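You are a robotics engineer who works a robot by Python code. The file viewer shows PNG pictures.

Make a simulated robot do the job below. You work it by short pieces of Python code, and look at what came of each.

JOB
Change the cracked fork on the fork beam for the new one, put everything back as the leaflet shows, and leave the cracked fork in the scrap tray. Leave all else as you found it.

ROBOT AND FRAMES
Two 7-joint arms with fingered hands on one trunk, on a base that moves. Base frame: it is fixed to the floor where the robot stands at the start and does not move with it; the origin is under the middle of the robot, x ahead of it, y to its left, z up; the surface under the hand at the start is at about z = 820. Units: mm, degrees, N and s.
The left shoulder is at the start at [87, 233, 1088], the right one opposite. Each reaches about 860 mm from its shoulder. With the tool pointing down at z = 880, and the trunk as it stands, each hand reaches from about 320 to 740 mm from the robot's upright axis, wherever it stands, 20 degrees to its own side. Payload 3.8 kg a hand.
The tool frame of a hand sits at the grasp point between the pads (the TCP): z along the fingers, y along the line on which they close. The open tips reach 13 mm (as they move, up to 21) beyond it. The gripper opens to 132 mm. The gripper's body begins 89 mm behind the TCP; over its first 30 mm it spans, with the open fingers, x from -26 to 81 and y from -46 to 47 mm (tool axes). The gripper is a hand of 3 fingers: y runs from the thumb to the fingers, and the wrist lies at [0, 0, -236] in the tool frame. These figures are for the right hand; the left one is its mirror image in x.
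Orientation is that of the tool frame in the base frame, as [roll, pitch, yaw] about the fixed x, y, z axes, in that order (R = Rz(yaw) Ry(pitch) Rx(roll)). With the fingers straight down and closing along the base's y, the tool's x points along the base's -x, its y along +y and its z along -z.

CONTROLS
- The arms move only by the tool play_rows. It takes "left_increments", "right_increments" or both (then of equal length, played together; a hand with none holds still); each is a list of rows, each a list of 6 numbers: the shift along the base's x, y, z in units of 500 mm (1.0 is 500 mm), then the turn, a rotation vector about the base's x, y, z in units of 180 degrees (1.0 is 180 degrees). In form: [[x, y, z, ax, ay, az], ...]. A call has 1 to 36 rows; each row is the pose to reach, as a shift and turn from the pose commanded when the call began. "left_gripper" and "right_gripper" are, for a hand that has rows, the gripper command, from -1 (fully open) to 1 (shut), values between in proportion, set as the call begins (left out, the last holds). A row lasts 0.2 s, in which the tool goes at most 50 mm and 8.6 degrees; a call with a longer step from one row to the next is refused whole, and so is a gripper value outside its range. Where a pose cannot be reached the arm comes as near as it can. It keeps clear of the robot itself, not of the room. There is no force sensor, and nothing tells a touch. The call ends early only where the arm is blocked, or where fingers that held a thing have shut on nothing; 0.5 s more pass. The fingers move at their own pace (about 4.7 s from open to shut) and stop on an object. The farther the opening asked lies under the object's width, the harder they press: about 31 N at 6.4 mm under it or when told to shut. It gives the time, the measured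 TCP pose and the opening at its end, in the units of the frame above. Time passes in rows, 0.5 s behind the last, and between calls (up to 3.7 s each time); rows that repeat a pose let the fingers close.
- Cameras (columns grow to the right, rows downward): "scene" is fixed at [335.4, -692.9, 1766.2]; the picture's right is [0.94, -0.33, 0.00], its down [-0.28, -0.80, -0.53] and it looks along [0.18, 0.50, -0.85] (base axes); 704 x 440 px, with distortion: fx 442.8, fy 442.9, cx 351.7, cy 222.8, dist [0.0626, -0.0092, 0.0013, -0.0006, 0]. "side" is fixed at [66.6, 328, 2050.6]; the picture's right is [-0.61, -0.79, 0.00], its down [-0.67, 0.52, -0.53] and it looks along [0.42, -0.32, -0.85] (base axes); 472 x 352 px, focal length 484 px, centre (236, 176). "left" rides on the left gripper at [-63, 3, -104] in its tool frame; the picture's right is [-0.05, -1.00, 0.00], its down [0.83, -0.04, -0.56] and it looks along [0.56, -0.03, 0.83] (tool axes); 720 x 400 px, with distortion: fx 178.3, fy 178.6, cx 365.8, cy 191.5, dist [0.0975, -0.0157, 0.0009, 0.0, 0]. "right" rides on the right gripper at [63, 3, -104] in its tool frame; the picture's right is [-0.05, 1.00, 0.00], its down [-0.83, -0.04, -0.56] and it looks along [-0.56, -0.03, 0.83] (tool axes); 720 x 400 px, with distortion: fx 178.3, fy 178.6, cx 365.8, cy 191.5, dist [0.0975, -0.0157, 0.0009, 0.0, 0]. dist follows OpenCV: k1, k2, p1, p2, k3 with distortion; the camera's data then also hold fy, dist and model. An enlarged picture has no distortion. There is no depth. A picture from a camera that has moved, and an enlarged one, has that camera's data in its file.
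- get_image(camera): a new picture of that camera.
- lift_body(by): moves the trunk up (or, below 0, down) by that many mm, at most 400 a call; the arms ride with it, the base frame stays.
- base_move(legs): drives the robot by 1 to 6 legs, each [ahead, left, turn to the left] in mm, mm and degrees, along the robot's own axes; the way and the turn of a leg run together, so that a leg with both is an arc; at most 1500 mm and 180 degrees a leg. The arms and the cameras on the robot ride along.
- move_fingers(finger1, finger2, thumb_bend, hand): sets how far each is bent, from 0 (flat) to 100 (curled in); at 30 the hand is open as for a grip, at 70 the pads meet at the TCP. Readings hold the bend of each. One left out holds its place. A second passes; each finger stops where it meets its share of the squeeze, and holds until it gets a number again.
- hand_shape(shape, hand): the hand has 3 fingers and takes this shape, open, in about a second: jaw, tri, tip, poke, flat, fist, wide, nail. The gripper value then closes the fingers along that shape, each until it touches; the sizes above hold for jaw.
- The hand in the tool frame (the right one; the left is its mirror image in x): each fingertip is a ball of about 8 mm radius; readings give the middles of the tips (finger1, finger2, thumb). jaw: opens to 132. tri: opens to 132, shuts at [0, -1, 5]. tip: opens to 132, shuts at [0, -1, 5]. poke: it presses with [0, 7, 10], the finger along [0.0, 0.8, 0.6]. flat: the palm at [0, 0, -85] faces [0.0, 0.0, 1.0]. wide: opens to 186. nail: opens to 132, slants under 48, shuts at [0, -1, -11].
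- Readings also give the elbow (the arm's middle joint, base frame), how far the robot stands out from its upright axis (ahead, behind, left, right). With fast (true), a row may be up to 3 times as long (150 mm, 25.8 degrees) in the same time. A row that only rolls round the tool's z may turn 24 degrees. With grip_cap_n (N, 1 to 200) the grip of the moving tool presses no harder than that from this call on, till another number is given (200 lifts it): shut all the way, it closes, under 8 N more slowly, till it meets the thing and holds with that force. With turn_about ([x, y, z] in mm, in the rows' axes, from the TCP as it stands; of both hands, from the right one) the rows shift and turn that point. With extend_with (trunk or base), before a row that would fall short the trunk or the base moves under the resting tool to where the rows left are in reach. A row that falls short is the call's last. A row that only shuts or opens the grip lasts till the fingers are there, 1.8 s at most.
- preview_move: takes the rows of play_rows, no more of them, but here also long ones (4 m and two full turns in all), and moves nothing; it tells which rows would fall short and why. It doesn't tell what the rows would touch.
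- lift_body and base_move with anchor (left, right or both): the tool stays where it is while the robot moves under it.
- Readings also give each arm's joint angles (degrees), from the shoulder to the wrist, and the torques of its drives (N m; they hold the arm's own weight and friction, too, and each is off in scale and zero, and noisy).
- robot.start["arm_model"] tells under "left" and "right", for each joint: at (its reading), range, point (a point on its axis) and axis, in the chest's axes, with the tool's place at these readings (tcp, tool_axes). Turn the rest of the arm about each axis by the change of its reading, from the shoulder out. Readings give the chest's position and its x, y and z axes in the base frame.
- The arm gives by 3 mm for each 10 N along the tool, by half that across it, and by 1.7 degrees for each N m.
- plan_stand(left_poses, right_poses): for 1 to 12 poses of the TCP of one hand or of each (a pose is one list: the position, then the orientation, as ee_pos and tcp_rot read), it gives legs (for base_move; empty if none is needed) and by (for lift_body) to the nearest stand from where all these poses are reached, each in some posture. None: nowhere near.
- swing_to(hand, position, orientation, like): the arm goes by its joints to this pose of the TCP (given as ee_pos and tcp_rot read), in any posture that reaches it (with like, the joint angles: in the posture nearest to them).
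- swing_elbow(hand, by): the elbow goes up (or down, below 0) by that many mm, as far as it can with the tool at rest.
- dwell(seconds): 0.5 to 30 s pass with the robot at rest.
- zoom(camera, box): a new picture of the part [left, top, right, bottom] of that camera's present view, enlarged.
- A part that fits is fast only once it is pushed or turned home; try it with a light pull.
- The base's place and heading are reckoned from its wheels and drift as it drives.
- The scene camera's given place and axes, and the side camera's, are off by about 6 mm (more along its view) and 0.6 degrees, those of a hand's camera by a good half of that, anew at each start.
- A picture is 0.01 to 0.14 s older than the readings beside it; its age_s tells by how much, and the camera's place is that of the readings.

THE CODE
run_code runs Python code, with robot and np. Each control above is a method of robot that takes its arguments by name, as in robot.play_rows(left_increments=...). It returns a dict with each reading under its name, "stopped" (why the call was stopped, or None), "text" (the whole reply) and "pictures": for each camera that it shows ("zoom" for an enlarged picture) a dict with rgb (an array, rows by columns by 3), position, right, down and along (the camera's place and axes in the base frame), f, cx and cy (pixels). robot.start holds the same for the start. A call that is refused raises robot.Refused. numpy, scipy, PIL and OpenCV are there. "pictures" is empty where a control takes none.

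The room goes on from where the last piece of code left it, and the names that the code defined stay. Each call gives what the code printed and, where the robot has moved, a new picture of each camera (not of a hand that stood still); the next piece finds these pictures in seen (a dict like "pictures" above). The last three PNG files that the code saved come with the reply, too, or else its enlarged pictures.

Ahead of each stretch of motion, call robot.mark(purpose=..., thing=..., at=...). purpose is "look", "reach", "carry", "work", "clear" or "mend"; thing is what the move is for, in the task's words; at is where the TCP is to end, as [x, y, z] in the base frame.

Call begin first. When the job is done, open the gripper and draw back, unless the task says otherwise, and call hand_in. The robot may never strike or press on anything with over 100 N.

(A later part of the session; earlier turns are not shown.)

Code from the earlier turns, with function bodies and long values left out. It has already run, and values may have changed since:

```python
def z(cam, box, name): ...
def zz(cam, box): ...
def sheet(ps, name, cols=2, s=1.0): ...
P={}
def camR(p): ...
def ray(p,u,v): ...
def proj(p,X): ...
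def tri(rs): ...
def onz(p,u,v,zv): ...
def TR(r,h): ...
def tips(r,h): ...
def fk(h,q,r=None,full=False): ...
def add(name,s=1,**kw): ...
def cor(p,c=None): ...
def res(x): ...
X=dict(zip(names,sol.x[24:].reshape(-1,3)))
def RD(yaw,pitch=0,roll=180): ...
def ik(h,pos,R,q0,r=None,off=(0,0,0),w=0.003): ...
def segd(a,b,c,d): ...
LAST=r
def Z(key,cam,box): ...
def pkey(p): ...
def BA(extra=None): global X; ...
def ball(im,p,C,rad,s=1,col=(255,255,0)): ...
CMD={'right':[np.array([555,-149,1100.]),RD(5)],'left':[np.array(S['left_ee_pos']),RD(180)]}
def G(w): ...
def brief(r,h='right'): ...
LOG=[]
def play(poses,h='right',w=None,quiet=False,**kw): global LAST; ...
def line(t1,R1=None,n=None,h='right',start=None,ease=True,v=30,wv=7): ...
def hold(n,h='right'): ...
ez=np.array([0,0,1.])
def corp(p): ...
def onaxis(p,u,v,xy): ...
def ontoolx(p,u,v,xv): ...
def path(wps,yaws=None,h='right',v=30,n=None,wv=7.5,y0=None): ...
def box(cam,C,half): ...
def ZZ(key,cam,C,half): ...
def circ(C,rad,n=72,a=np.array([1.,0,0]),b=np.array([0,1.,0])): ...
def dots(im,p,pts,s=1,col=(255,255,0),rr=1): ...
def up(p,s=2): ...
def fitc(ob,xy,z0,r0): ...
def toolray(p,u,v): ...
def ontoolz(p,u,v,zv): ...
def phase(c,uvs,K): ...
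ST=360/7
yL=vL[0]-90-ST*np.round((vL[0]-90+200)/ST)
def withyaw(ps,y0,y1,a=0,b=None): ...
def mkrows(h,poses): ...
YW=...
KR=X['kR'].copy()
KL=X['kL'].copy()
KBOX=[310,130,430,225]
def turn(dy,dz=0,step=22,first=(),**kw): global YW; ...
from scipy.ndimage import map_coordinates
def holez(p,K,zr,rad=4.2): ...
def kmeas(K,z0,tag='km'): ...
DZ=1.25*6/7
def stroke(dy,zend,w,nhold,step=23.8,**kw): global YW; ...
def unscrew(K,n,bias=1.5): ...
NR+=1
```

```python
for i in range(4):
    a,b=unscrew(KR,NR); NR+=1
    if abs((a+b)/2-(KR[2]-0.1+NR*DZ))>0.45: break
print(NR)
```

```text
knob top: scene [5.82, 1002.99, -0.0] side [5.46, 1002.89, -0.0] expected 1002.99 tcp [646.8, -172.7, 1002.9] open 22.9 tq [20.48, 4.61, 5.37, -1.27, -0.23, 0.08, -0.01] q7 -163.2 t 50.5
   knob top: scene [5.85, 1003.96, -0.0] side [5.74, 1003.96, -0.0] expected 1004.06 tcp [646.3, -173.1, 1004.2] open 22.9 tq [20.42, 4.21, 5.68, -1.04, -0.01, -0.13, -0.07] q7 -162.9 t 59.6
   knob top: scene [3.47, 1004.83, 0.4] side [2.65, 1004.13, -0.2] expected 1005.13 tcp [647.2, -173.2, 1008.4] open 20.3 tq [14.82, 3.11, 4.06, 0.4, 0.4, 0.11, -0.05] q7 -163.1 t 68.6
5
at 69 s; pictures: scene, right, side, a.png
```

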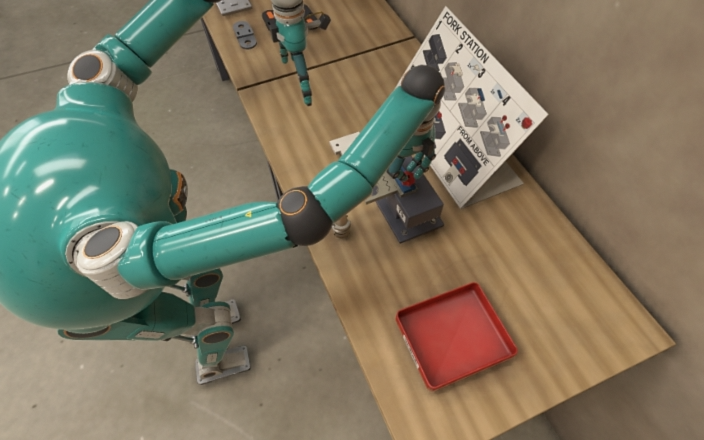

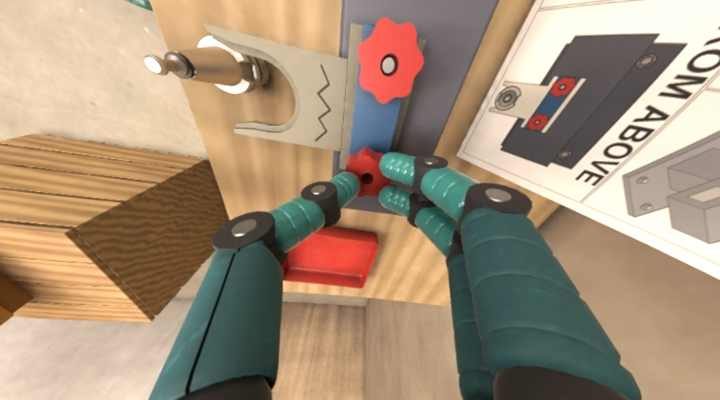

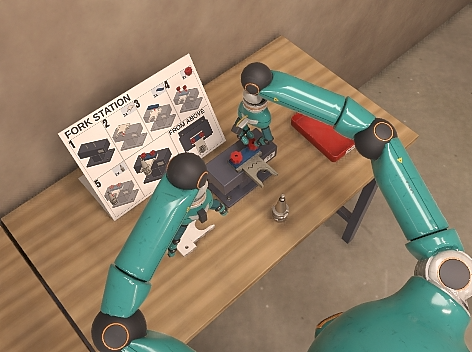

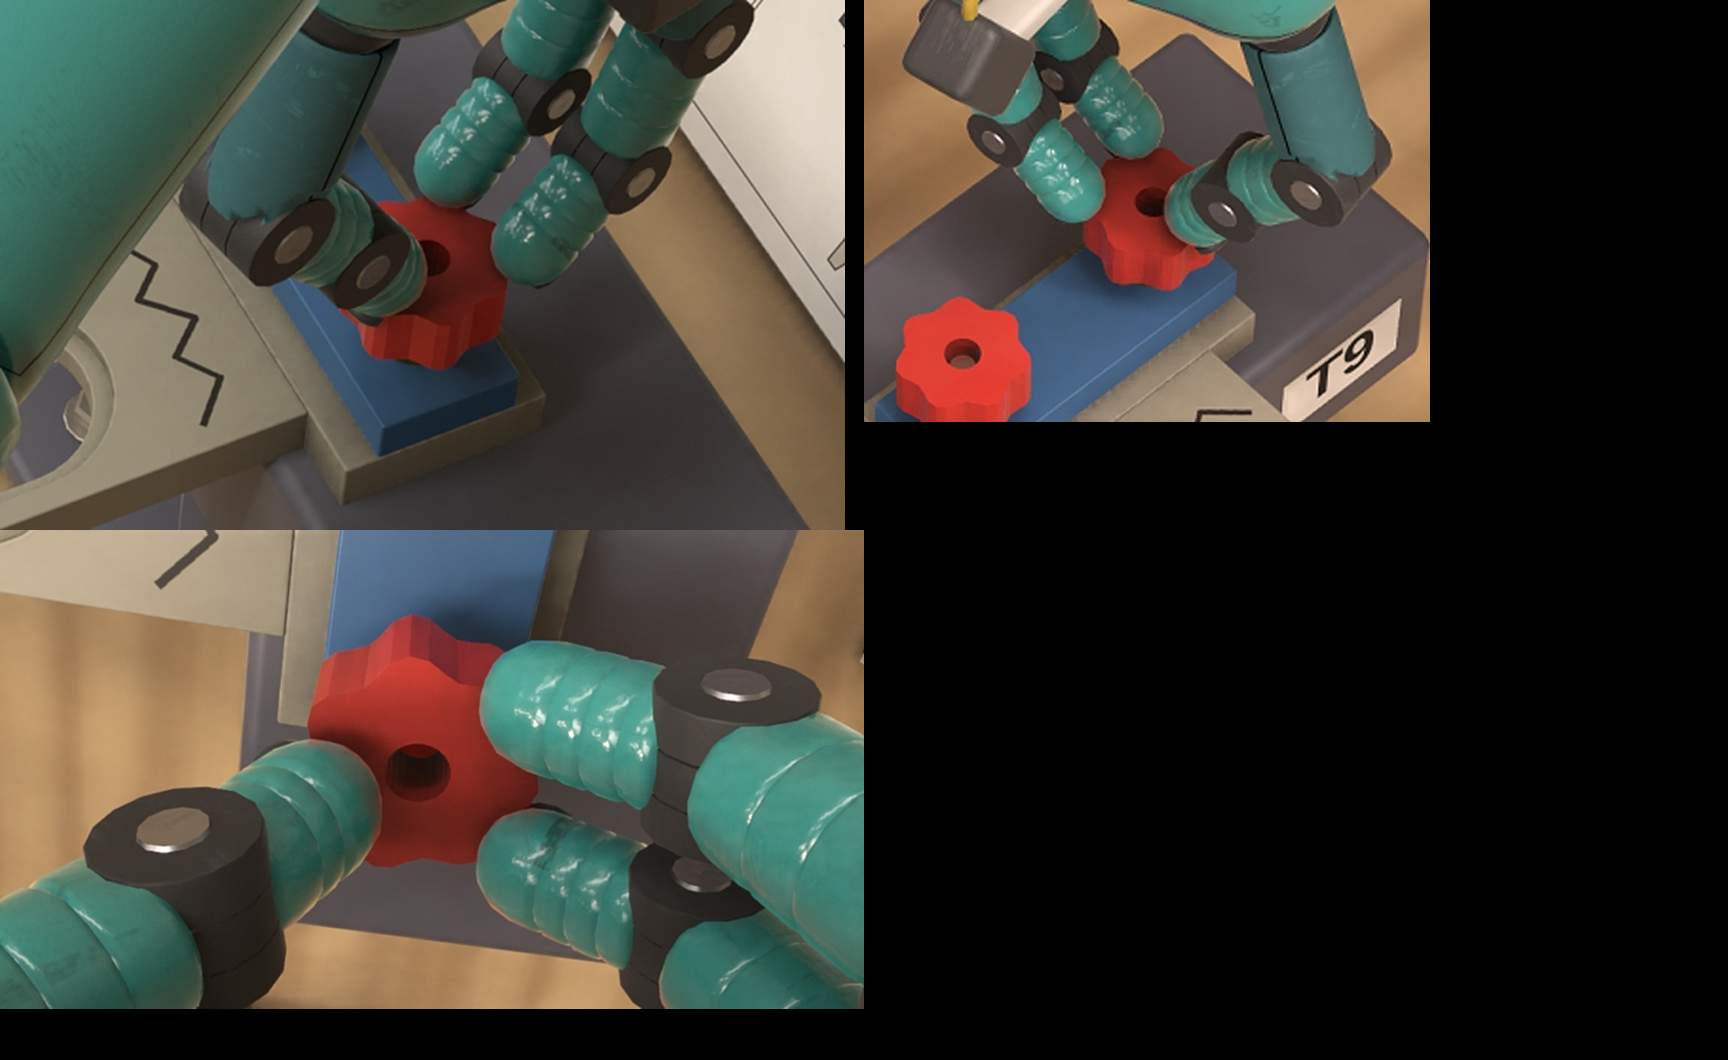

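```python
print(LAST['right_fingertips'],LOG[-2][2]['right_ee_pos'],LOG[-2][0],LOG[-4][2]['right_ee_pos'],LOG[-4][0])
robot.mark(purpose='mend',thing='right knob',at=[646.8,-172.7,1000.])
t0=CMD['right'][0]
ps=[(t0+ez*3,RD(YW))]*4+[(np.r_[t0[:2],t0[2]+3+(1000.0-t0[2]-3)*(i+1)/13],RD(YW-6*ST*(i+1)/13)) for i in range(13)]
r=play(ps,w=38); YW-=6*ST
kmeas(KR,1005)
```

```text
[[13.5, 15.0, 3.8], [-12.3, 15.1, 4.0], [0.2, -14.5, 1.0]] [646.1, -173.0, 1003.7] [ 646.8 -172.7 1002.3] [647.0, -172.4, 1002.4] [ 646.8 -172.7 1001.2]
t 72.4 stop None pos [647.2, -172.1, 1000.3] cmd [ 646.8 -172.7 1000. ] rot [-179.8, 0.2, 157.9] open 38.1
  tips [[12.0, 26.4, 5.0], [-11.8, 26.9, 5.1], [-0.3, -28.8, 4.4]] q [134.3, 47.6, -97.6, 52.7, -65.0, 93.5, 143.7] 
  tq [19.09, 4.04, 4.74, -1.99, -0.02, -0.04, 0.01] chest [41.3, -0.0, 1077.5] base [-4.3, -0.9, -0.1]
   right joints allow a turn about the tool's z of [30.0, -310.0]
   knob top: scene [2.65, 1005.1, 0.6] side [6.53, 1005.1, 0.2] expected 1005 tcp [647.2, -172.1, 1000.3] open 38.1 tq [19.09, 4.04, 4.74, -1.99, -0.02, -0.04, 0.01] q7 143.7 t 72.4
at 72 s; pictures: scene, right, side, a.png
```

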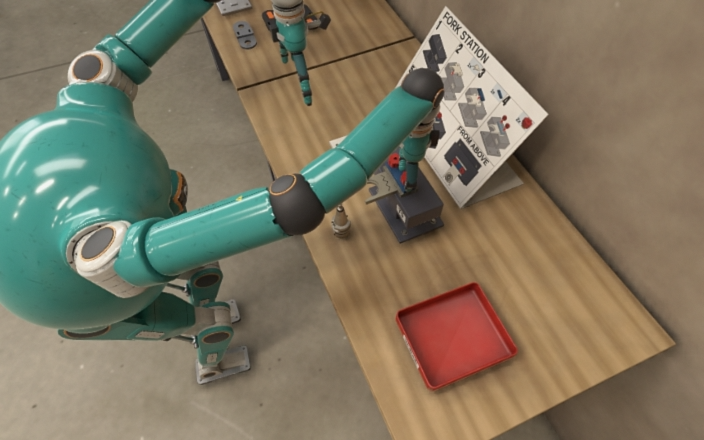

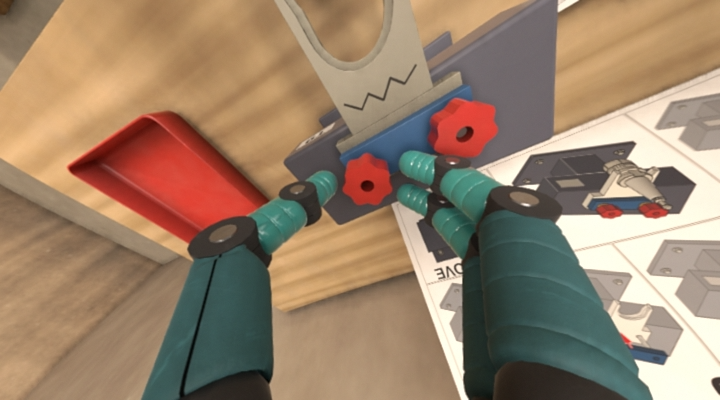

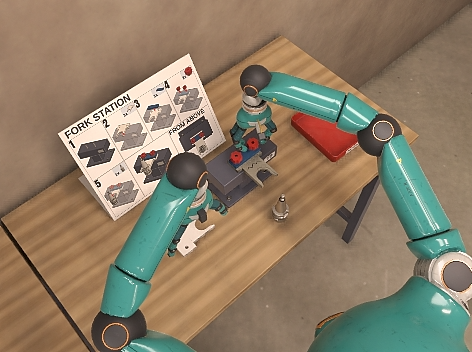

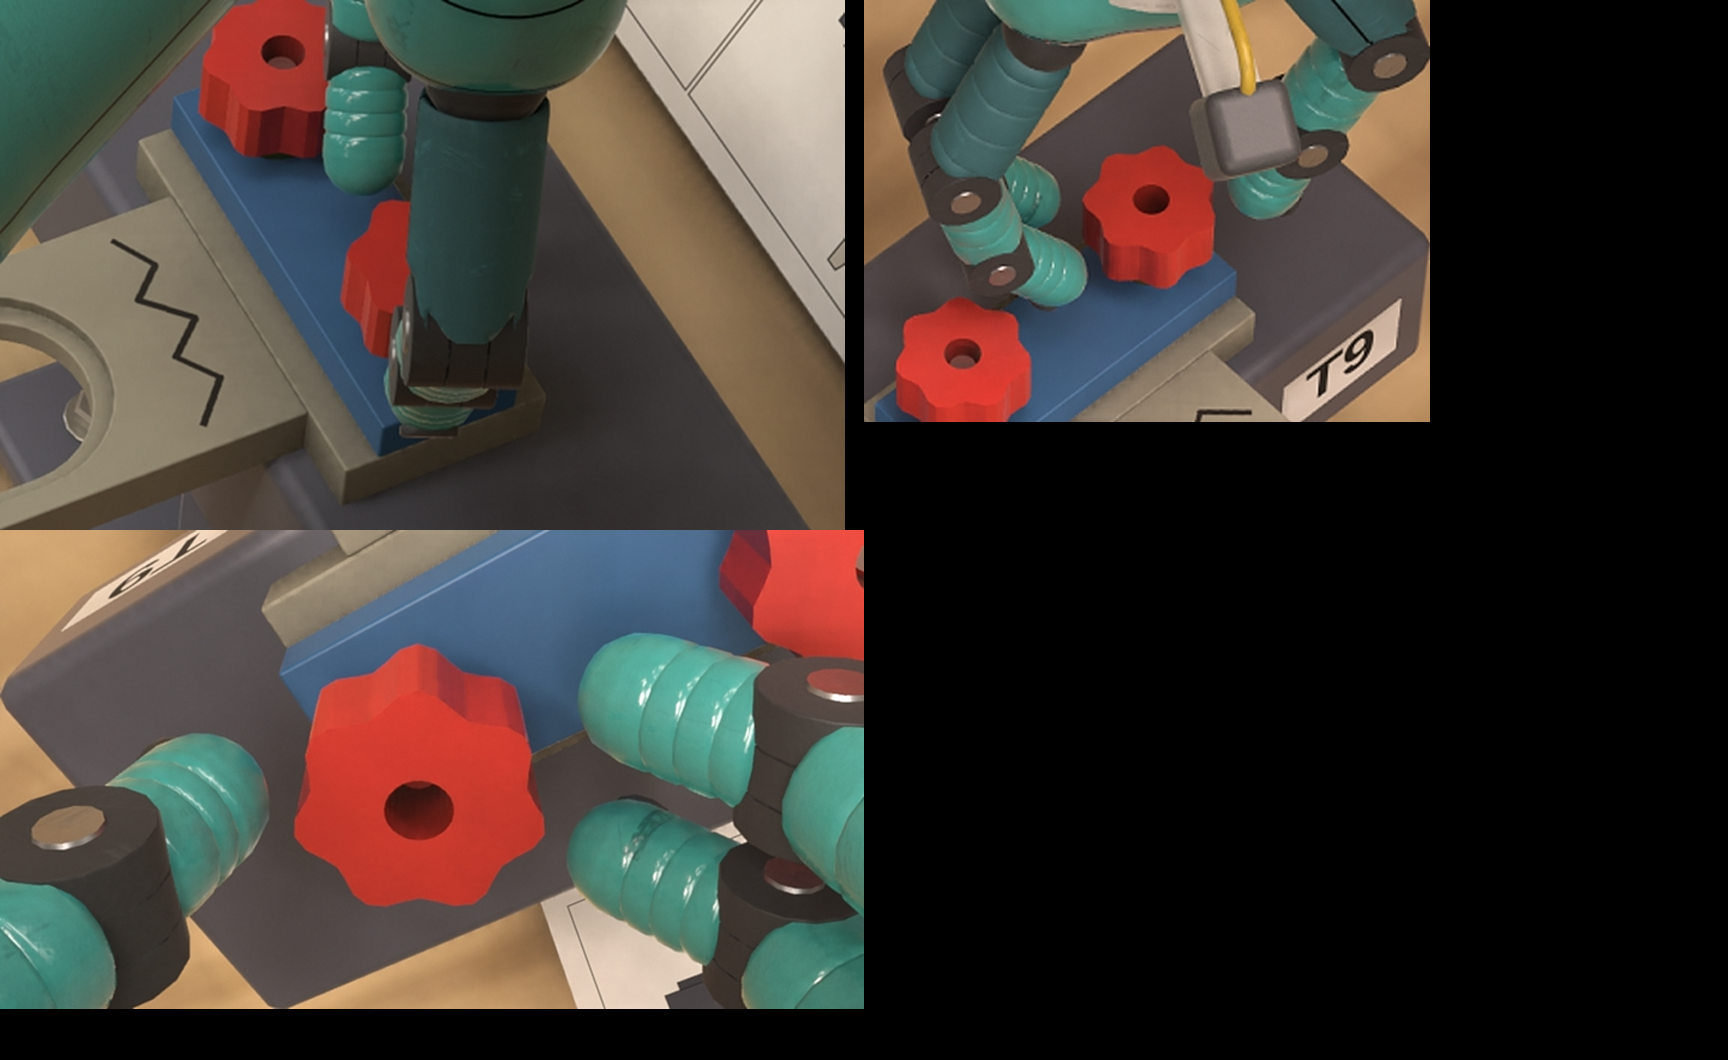

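```python
robot.mark(purpose='work',thing='right knob',at=[646.8,-172.7,1010.])
def unscrew(K,n,bias=1.2,back=6*ST):
    zg=K[2]-5.5+n*DZ
    r=stroke(-back,zg,38,3); zz_=r['right_ee_pos']
    stroke(6*ST,zg+DZ+bias+0.5,0,3); print('grip at',zz_)
    return kmeas(K,K[2]+(n+1)*DZ)
stroke(6*ST,1000+DZ+1.2,0,3); NR+=1
a,b=kmeas(KR,KR[2]+NR*DZ)
if abs((a+b)/2-(KR[2]-0.1+NR*DZ))<0.45:
    for i in range(3):
        a,b=unscrew(KR,NR,back=6*ST+(8 if i==0 else 0)); NR+=1
        if abs((a+b)/2-(KR[2]-0.1+NR*DZ))>0.45: break
print(NR,YW)
```

```text
knob top: scene [5.44, 1008.0, -1.0] side [5.28, 1009.0, 0.2] expected 1006.2 tcp [645.8, -173.6, 1003.2] open 22.7 tq [18.63, 3.62, 5.0, -0.91, 0.03, -0.03, 0.0] q7 -162.4 t 77.2
6 106.49415368973726
at 77 s; pictures: scene, right, side, a.png
```

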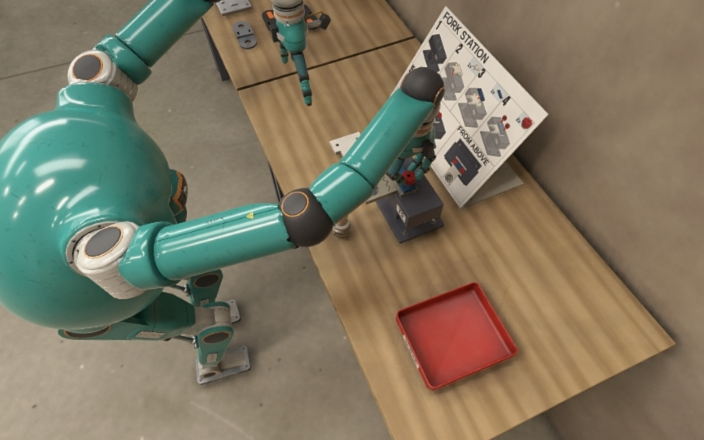

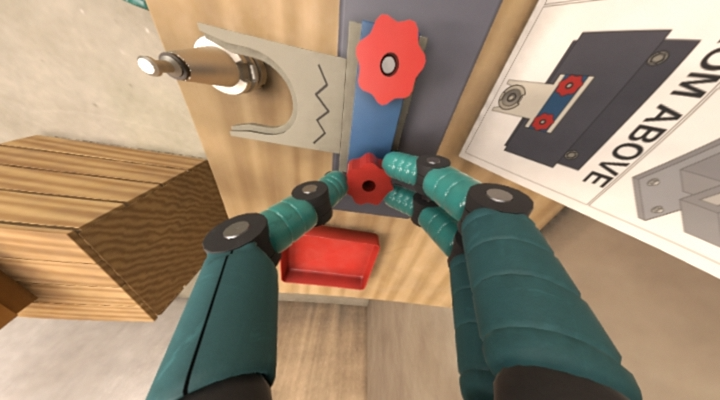

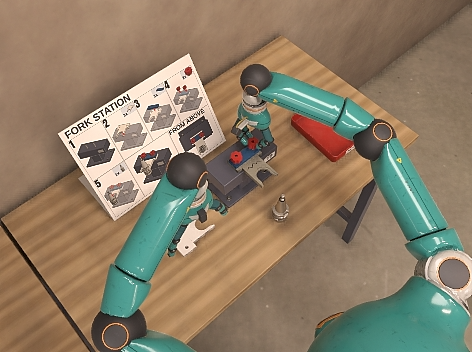

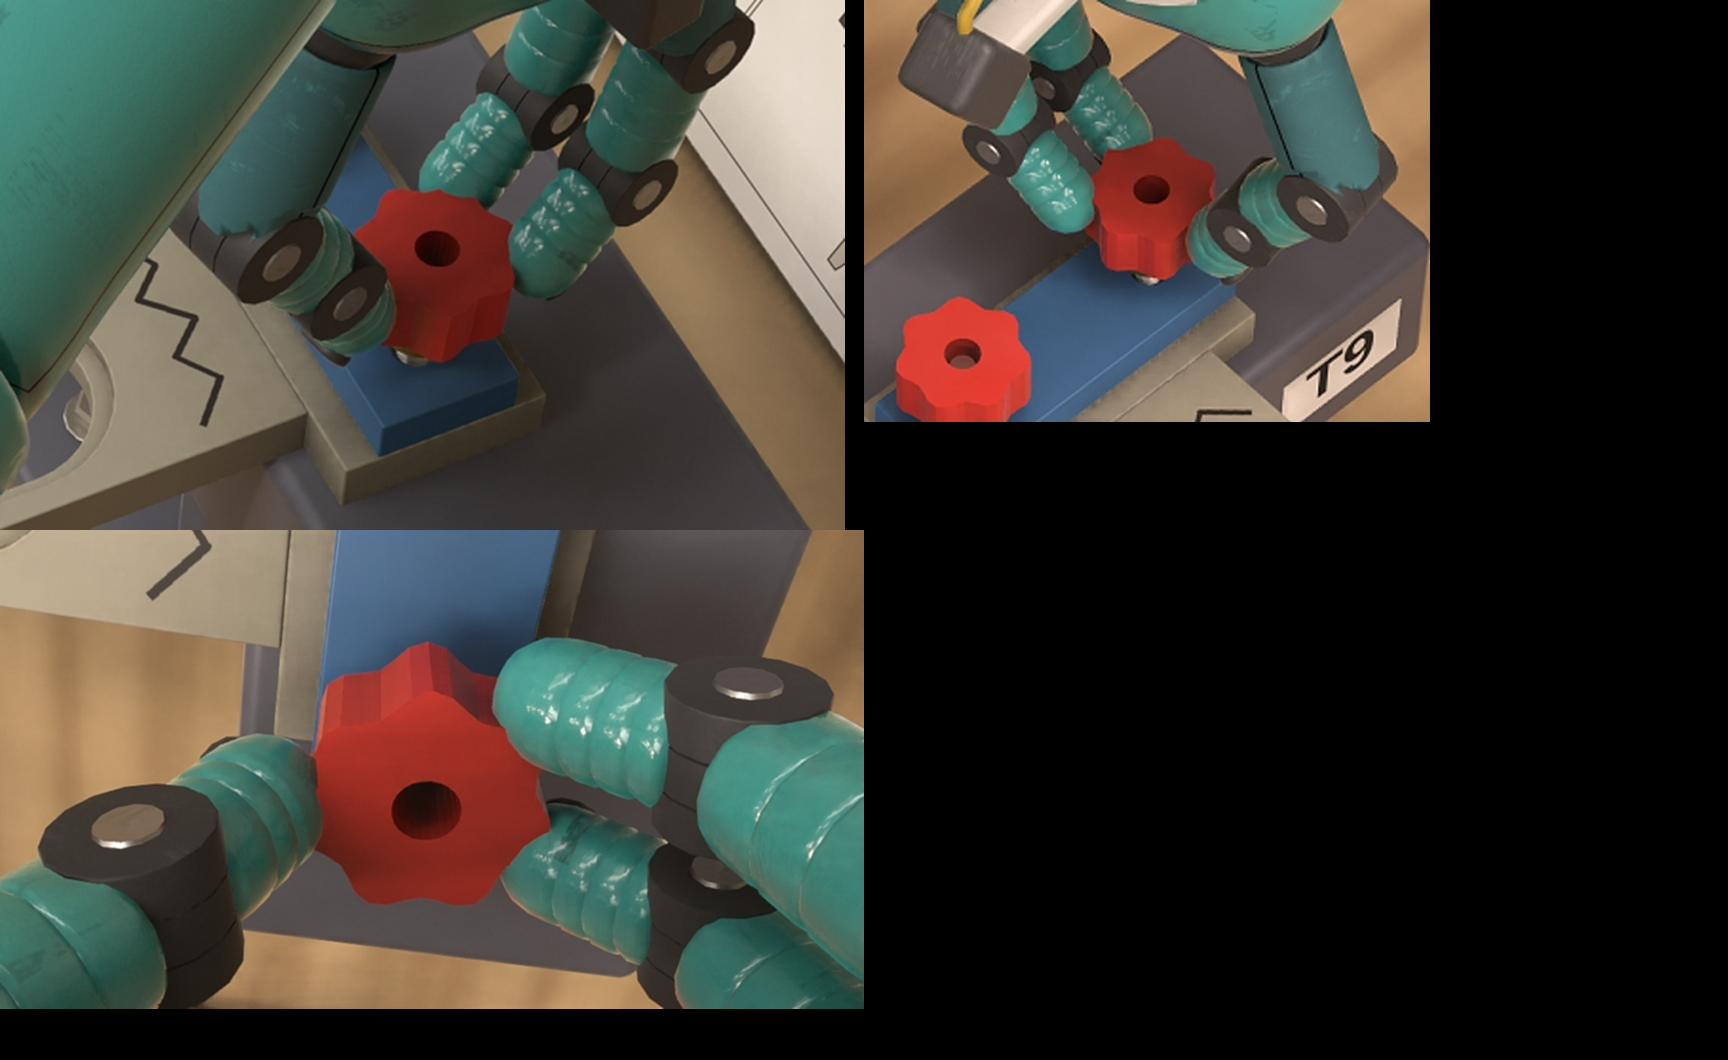

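```python
print(onaxis(corp(P['r5']),796/2,716/2,X['nFA']),onaxis(corp(P['r10']),872/2,716/2,X['nFA']),onaxis(cor(P['sc2']),443/2,516/2,X['nFA']),onaxis(cor(P['sc1']),902/2,665/2,X['fFR']))
TZ=826.3
t,R=TR(LAST,'right')
Kn,e=tri([ray(cor(P['kms']),437/1.2,248/1.2),ray(cor(P['kmi']),(1151-864)/1.2,189.5/1.2),ray(cor(P['kmr']),426.5/1.2,(810-530.4)/1.2)]); print(Kn,e,R.T@(Kn-t))
hk=Kn[2]-t[2]
PKR=np.array([640,-335,TZ+22-hk-1.2])
t0=CMD['right'][0]
up_=line(t0+ez*18,n=4,ease=False)
sv=CMD['right']; CMD['right']=list(up_[-1])
ps=up_+withyaw(path([t0+[0,-25,28],[642,-305,1010],[640,-335,930],PKR+ez*6],n=14),YW,85,0,7)+line(PKR,start=(PKR+ez*6,RD(85)),n=2,ease=False)
CMD['right']=sv
pv=robot.preview_move(right_increments=mkrows('right',ps))['text']; print(pv)
assert pv.startswith('every')
robot.mark(purpose='carry',thing='right knob',at=[float(v) for v in PKR])
r=play(ps); YW=85
sheet([Z('k5','right',KBOX),ZZ('k5s','scene',PKR,50),ZZ('k5i','side',PKR,50),ZZ('s1s','scene',KR-ez*10,40)],'a.png',2,1.3)
```

```text
[561.1  86.3 825.9] [561.1  86.3 826.1] [560.9  86.2 826.2] [ 626.9 -189.6  956.6]
[ 647.3 -173.5 1008.7] [0.3, 0.6, 0.7] [-0.3  1.5 -5.5]
every row is in reach
right fingertips at the last pose, as now bent (base frame): [[658.0, -325.0, 837.0], [657.0, -349.0, 837.0], [620.0, -333.0, 839.0]]
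t 81.5 stop None pos [640.1, -334.7, 842.9] cmd [ 640.  -335.   841.6] rot [179.9, 0.0, 85.2] open 22.8
  tips [[11.2, 15.9, 5.1], [-12.0, 18.1, 4.9], [-0.3, -19.2, 3.3]] q [107.3, 63.9, -80.6, 61.9, -82.2, 84.7, -153.4] 
  tq [15.78, 5.48, 5.46, -0.33, -0.12, -0.13, 0.01] chest [39.5, -1.4, 1078.0] base [-4.3, -0.9, -0.1]
   right joints allow a turn about the tool's z of [330.0, -10.0]
at 82 s; pictures: scene, right, side, a.png
```

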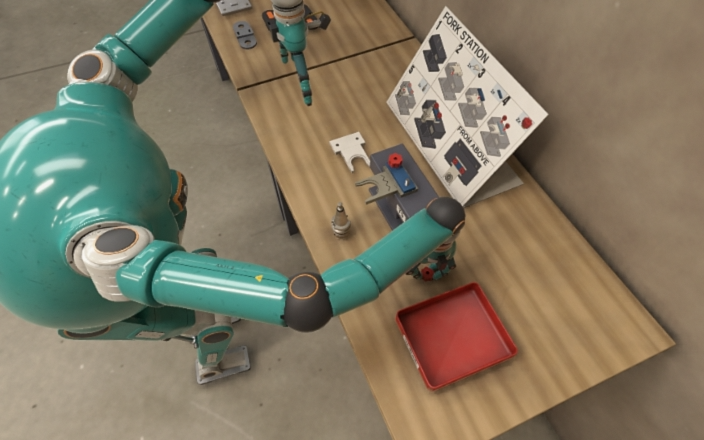

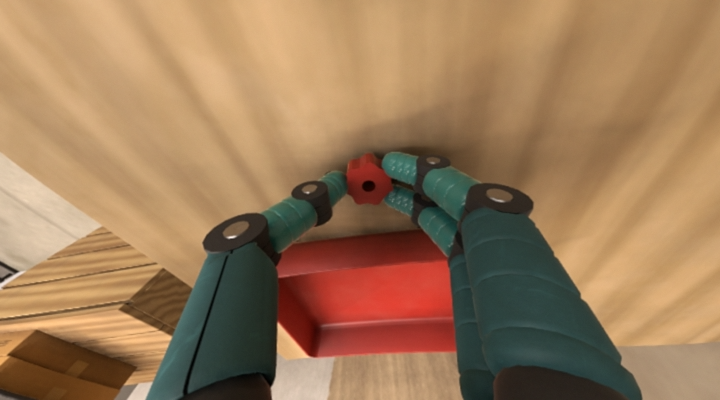

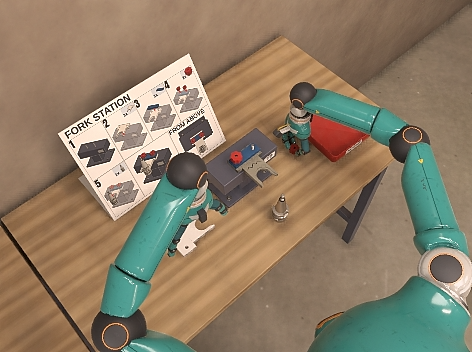

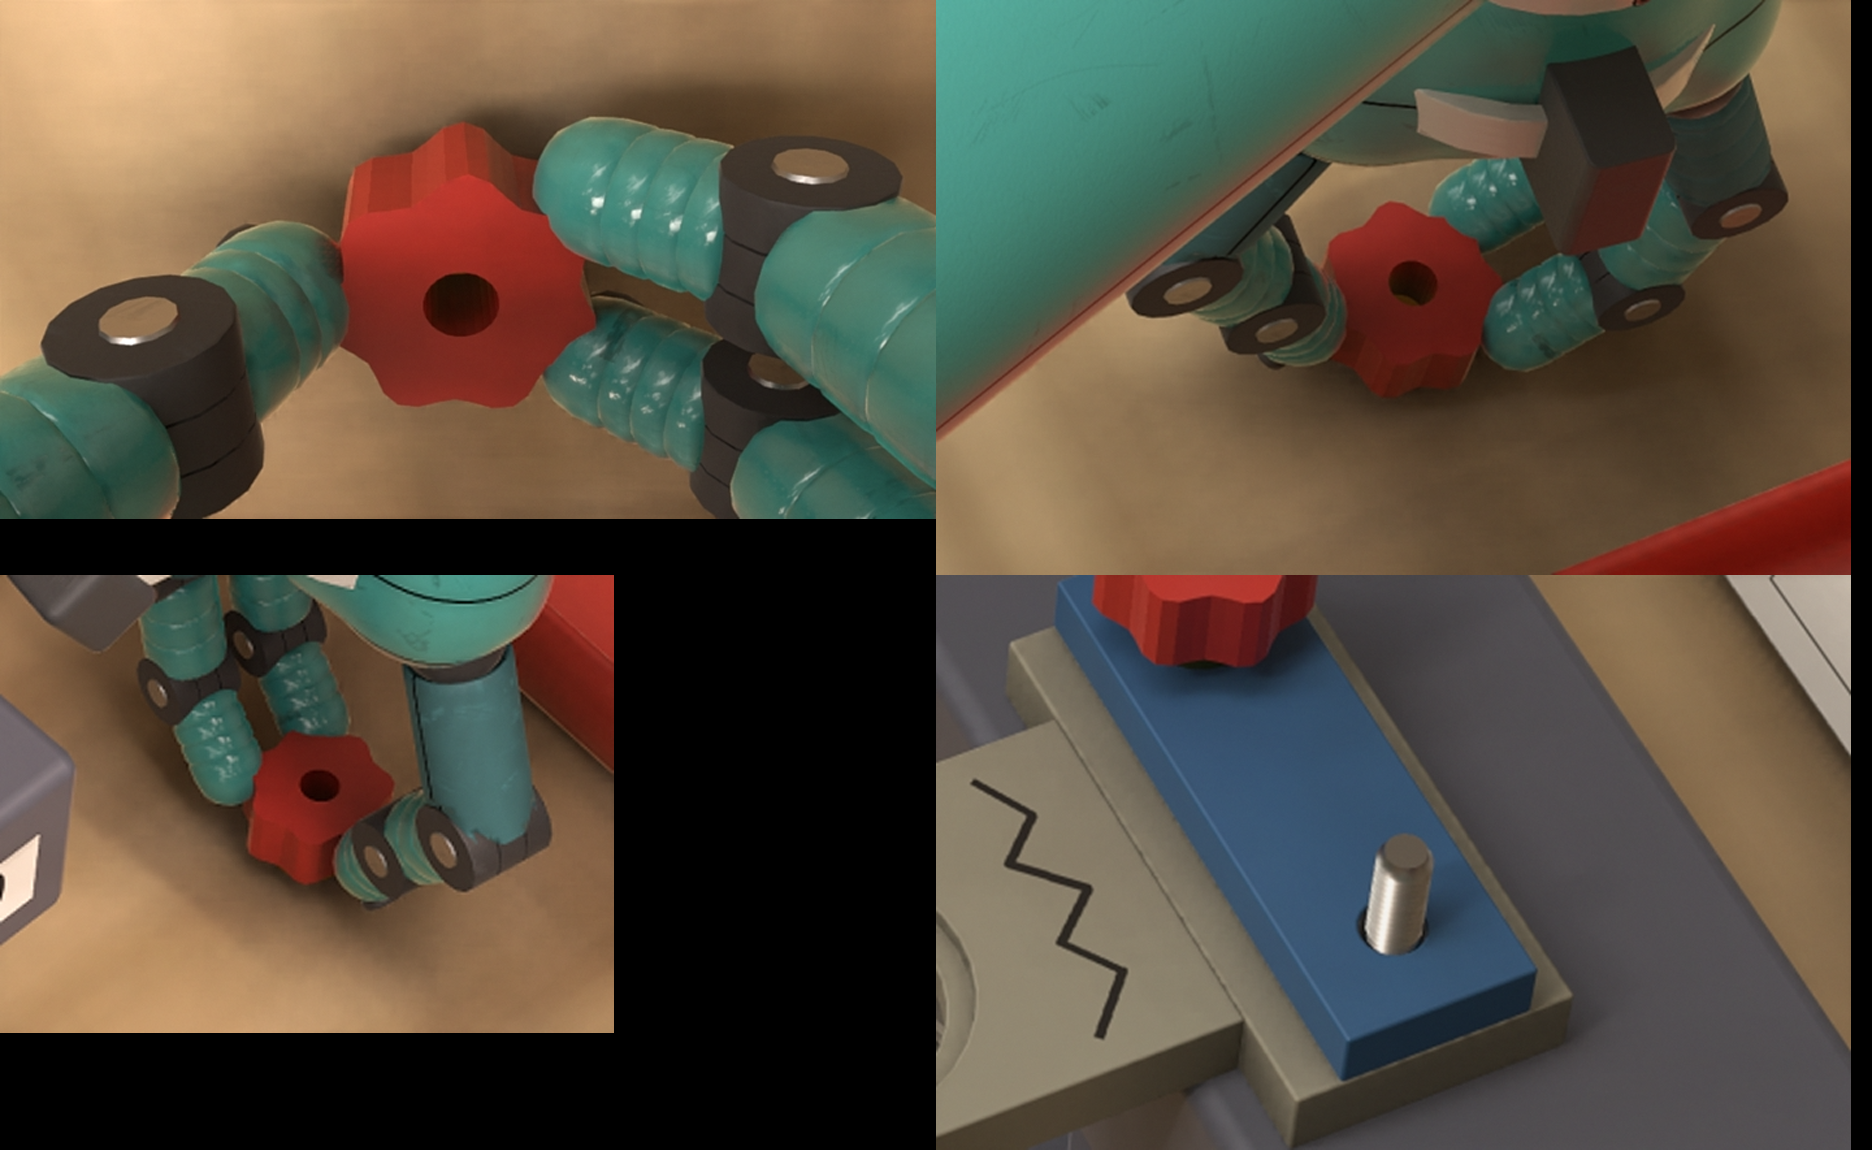

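```python
robot.mark(purpose='clear',thing='right knob',at=[640.,-335.,885.])
r=play(hold(3)+line(PKR+ez*42,n=3),w=39)
sheet([Z('k6','right',[320,100,420,190]),ZZ('k6s','scene',PKR,50)],'b.png',2,1.3)
yL0=yL-2
ps=withyaw(path([[641,-322,975],[643,-240,1028],[642.6,-135,1026],KL+[0,0,19]],n=17),YW,yL0)
pv=robot.preview_move(right_increments=mkrows('right',ps))['text']; print(pv)
assert pv.startswith('every')
robot.mark(purpose='reach',thing='left knob',at=[float(v) for v in KL-ez*5])
r=play(ps,fast=True); YW=yL0
kmeas(KL,KL[2])
```

```text
t 84.6 stop None pos [639.2, -335.4, 883.8] cmd [ 640.  -335.   883.6] rot [-180.0, 0.0, 85.2] open 39.2
  tips [[12.2, 27.8, 5.4], [-12.0, 27.0, 5.0], [0.1, -28.7, 4.3]] q [110.8, 64.7, -79.5, 61.4, -81.7, 89.2, -153.7] 
  tq [16.57, 5.0, 5.69, -0.47, -0.01, -0.02, -0.02] chest [39.6, -1.4, 1077.9] base [-4.3, -0.9, -0.1]
   right joints allow a turn about the tool's z of [330.0, -10.0]
every row is in reach
right fingertips at the last pose, as now bent (base frame): [[642.0, -83.0, 1014.0], [664.0, -93.0, 1014.0], [631.0, -140.0, 1015.0]]
t 88.5 stop None pos [644.3, -113.4, 1019.5] cmd [ 642.4 -113.3 1018.8] rot [-179.9, -0.1, 156.9] open 39.8
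  tips [[12.2, 27.8, 5.4], [-12.4, 28.2, 5.0], [0.1, -28.7, 4.3]] q [135.7, 39.5, -94.0, 46.2, -65.9, 97.1, 148.0] 
  tq [19.26, 4.2, 4.18, -2.24, 0.09, 0.15, -0.03] chest [40.7, -0.0, 1076.4] base [-4.3, -0.9, -0.1]
   right joints allow a turn about the tool's z of [30.0, -320.0]
   knob top: scene [0.57, 1002.18, 0.2] side [6.85, 999.38, -0.0] expected 999.78 tcp [644.3, -113.4, 1019.5] open 39.8 tq [19.26, 4.2, 4.18, -2.24, 0.09, 0.15, -0.03] q7 148.0 t 88.5
at 88 s; pictures: scene, right, side, b.png, a.png
```

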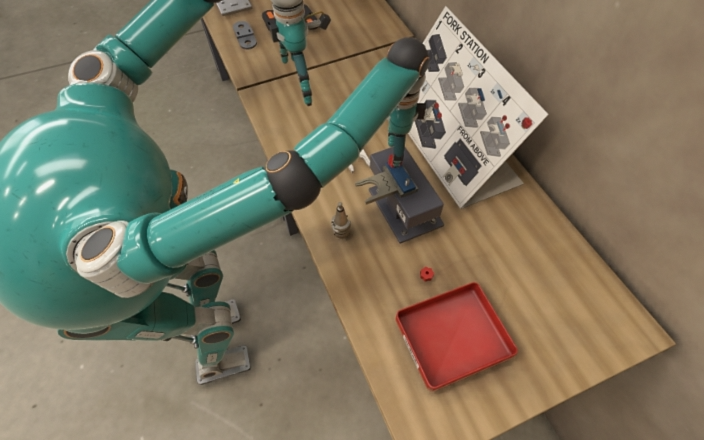

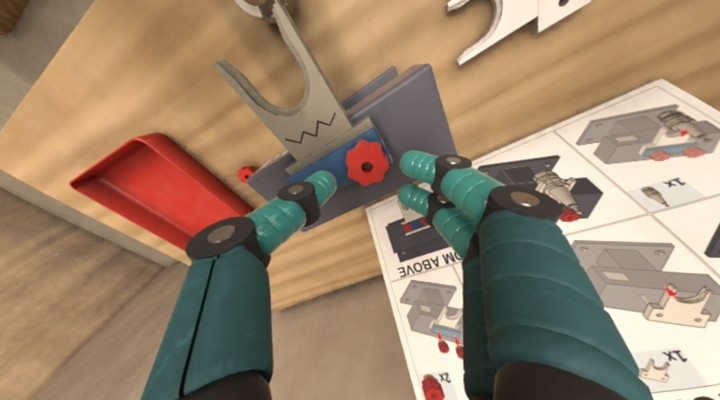

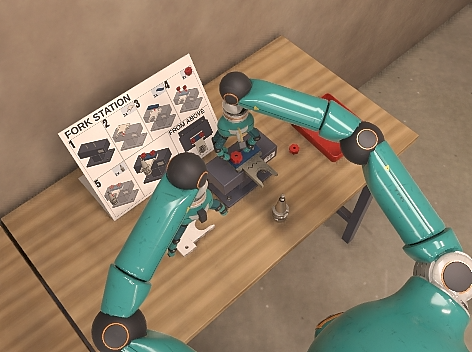

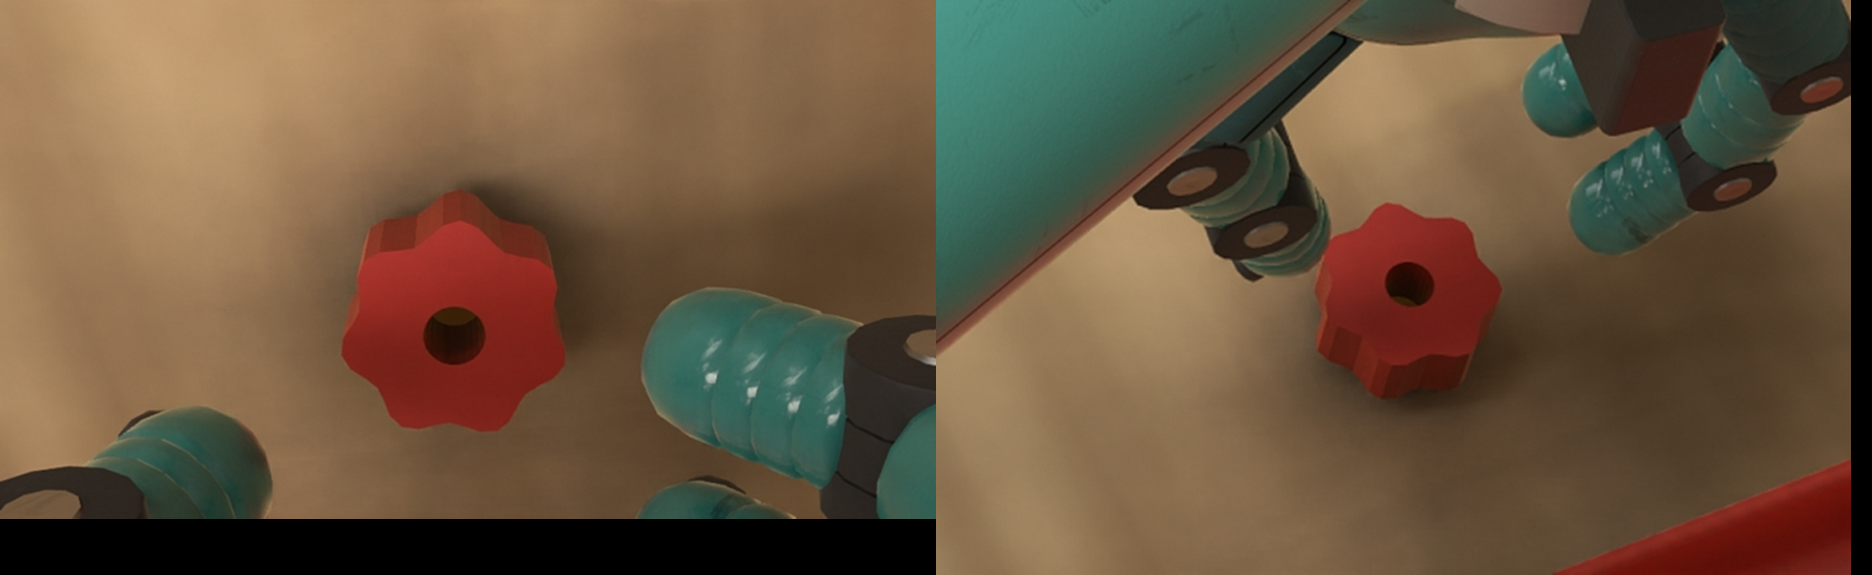

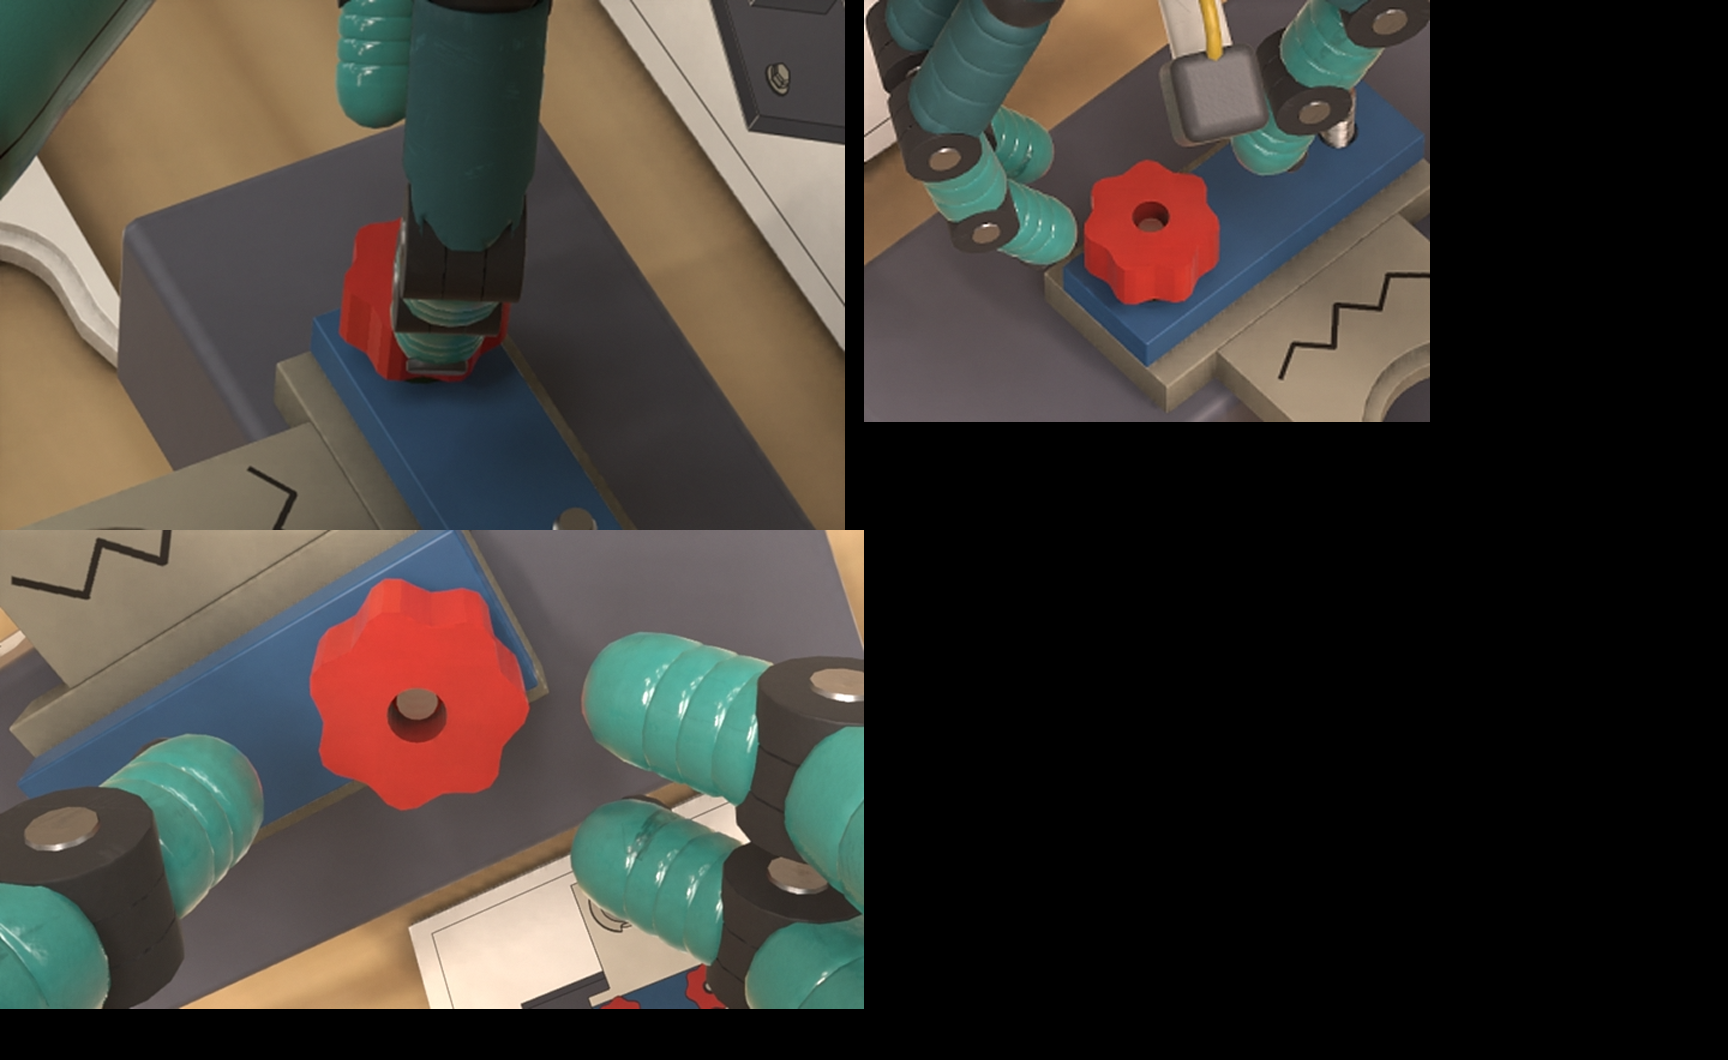

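```python
r=play(line(KL+[-0.2,0,-4.3],n=3))
robot.mark(purpose='work',thing='left knob',at=[float(v) for v in KL+ez*2])
t0=CMD['right'][0]
a=np.r_[6,16,32,32+np.arange(1,13)*(6*ST-32)/12]
r=play(hold(4)+[(t0+ez*DZ*k/a[-1],RD(YW+k)) for k in a],w=0); YW+=6*ST
NL=1
a,b=kmeas(KL,KL[2]+DZ)
def unscrew(K,n,bias=0,back=6*ST):
    zg=K[2]-5.3+n*DZ
    r=stroke(-back,zg,38,3); zz_=r['right_ee_pos']
    stroke(6*ST,zg+DZ+bias,0,3); print('grip at',zz_)
    return kmeas(K,K[2]+(n+1)*DZ)
```

```text
t 89.4 stop None pos [642.1, -113.7, 995.2] cmd [ 642.2 -113.3  995.5] rot [-179.8, 0.0, 157.1] open 39.8
  tips [[12.2, 27.8, 5.4], [-12.4, 28.2, 5.0], [0.1, -28.7, 4.3]] q [135.1, 40.7, -96.9, 50.0, -64.2, 93.4, 149.0] 
  tq [18.73, 4.78, 4.56, -1.88, -0.06, -0.02, 0.03] chest [40.8, -0.0, 1075.9] base [-4.3, -0.9, -0.1]
   right joints allow a turn about the tool's z of [20.0, -320.0]
t 94.5 stop None pos [641.7, -116.1, 996.8] cmd [ 642.2 -113.3  996.5] rot [-179.8, 0.3, 106.0] open 23.6
  tips [[12.5, 18.9, 4.1], [-11.6, 17.4, 4.3], [0.6, -20.1, 3.9]] q [126.3, 40.4, -75.8, 50.5, -81.2, 101.5, -157.1] 
  tq [19.87, 3.77, 5.74, -0.9, -0.15, -0.83, -0.08] chest [40.6, -0.2, 1079.7] base [-4.3, -0.9, -0.1]
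   right joints allow a turn about the tool's z of [330.0, -10.0]
   knob top: scene [5.38, 1000.85, -0.0] side [5.48, 1000.45, -0.0] expected 1000.85 tcp [641.7, -116.1, 996.8] open 23.6 tq [19.87, 3.77, 5.74, -0.9, -0.15, -0.83, -0.08] q7 -157.1 t 94.5
at 94 s; pictures: scene, right, side, a.png
```

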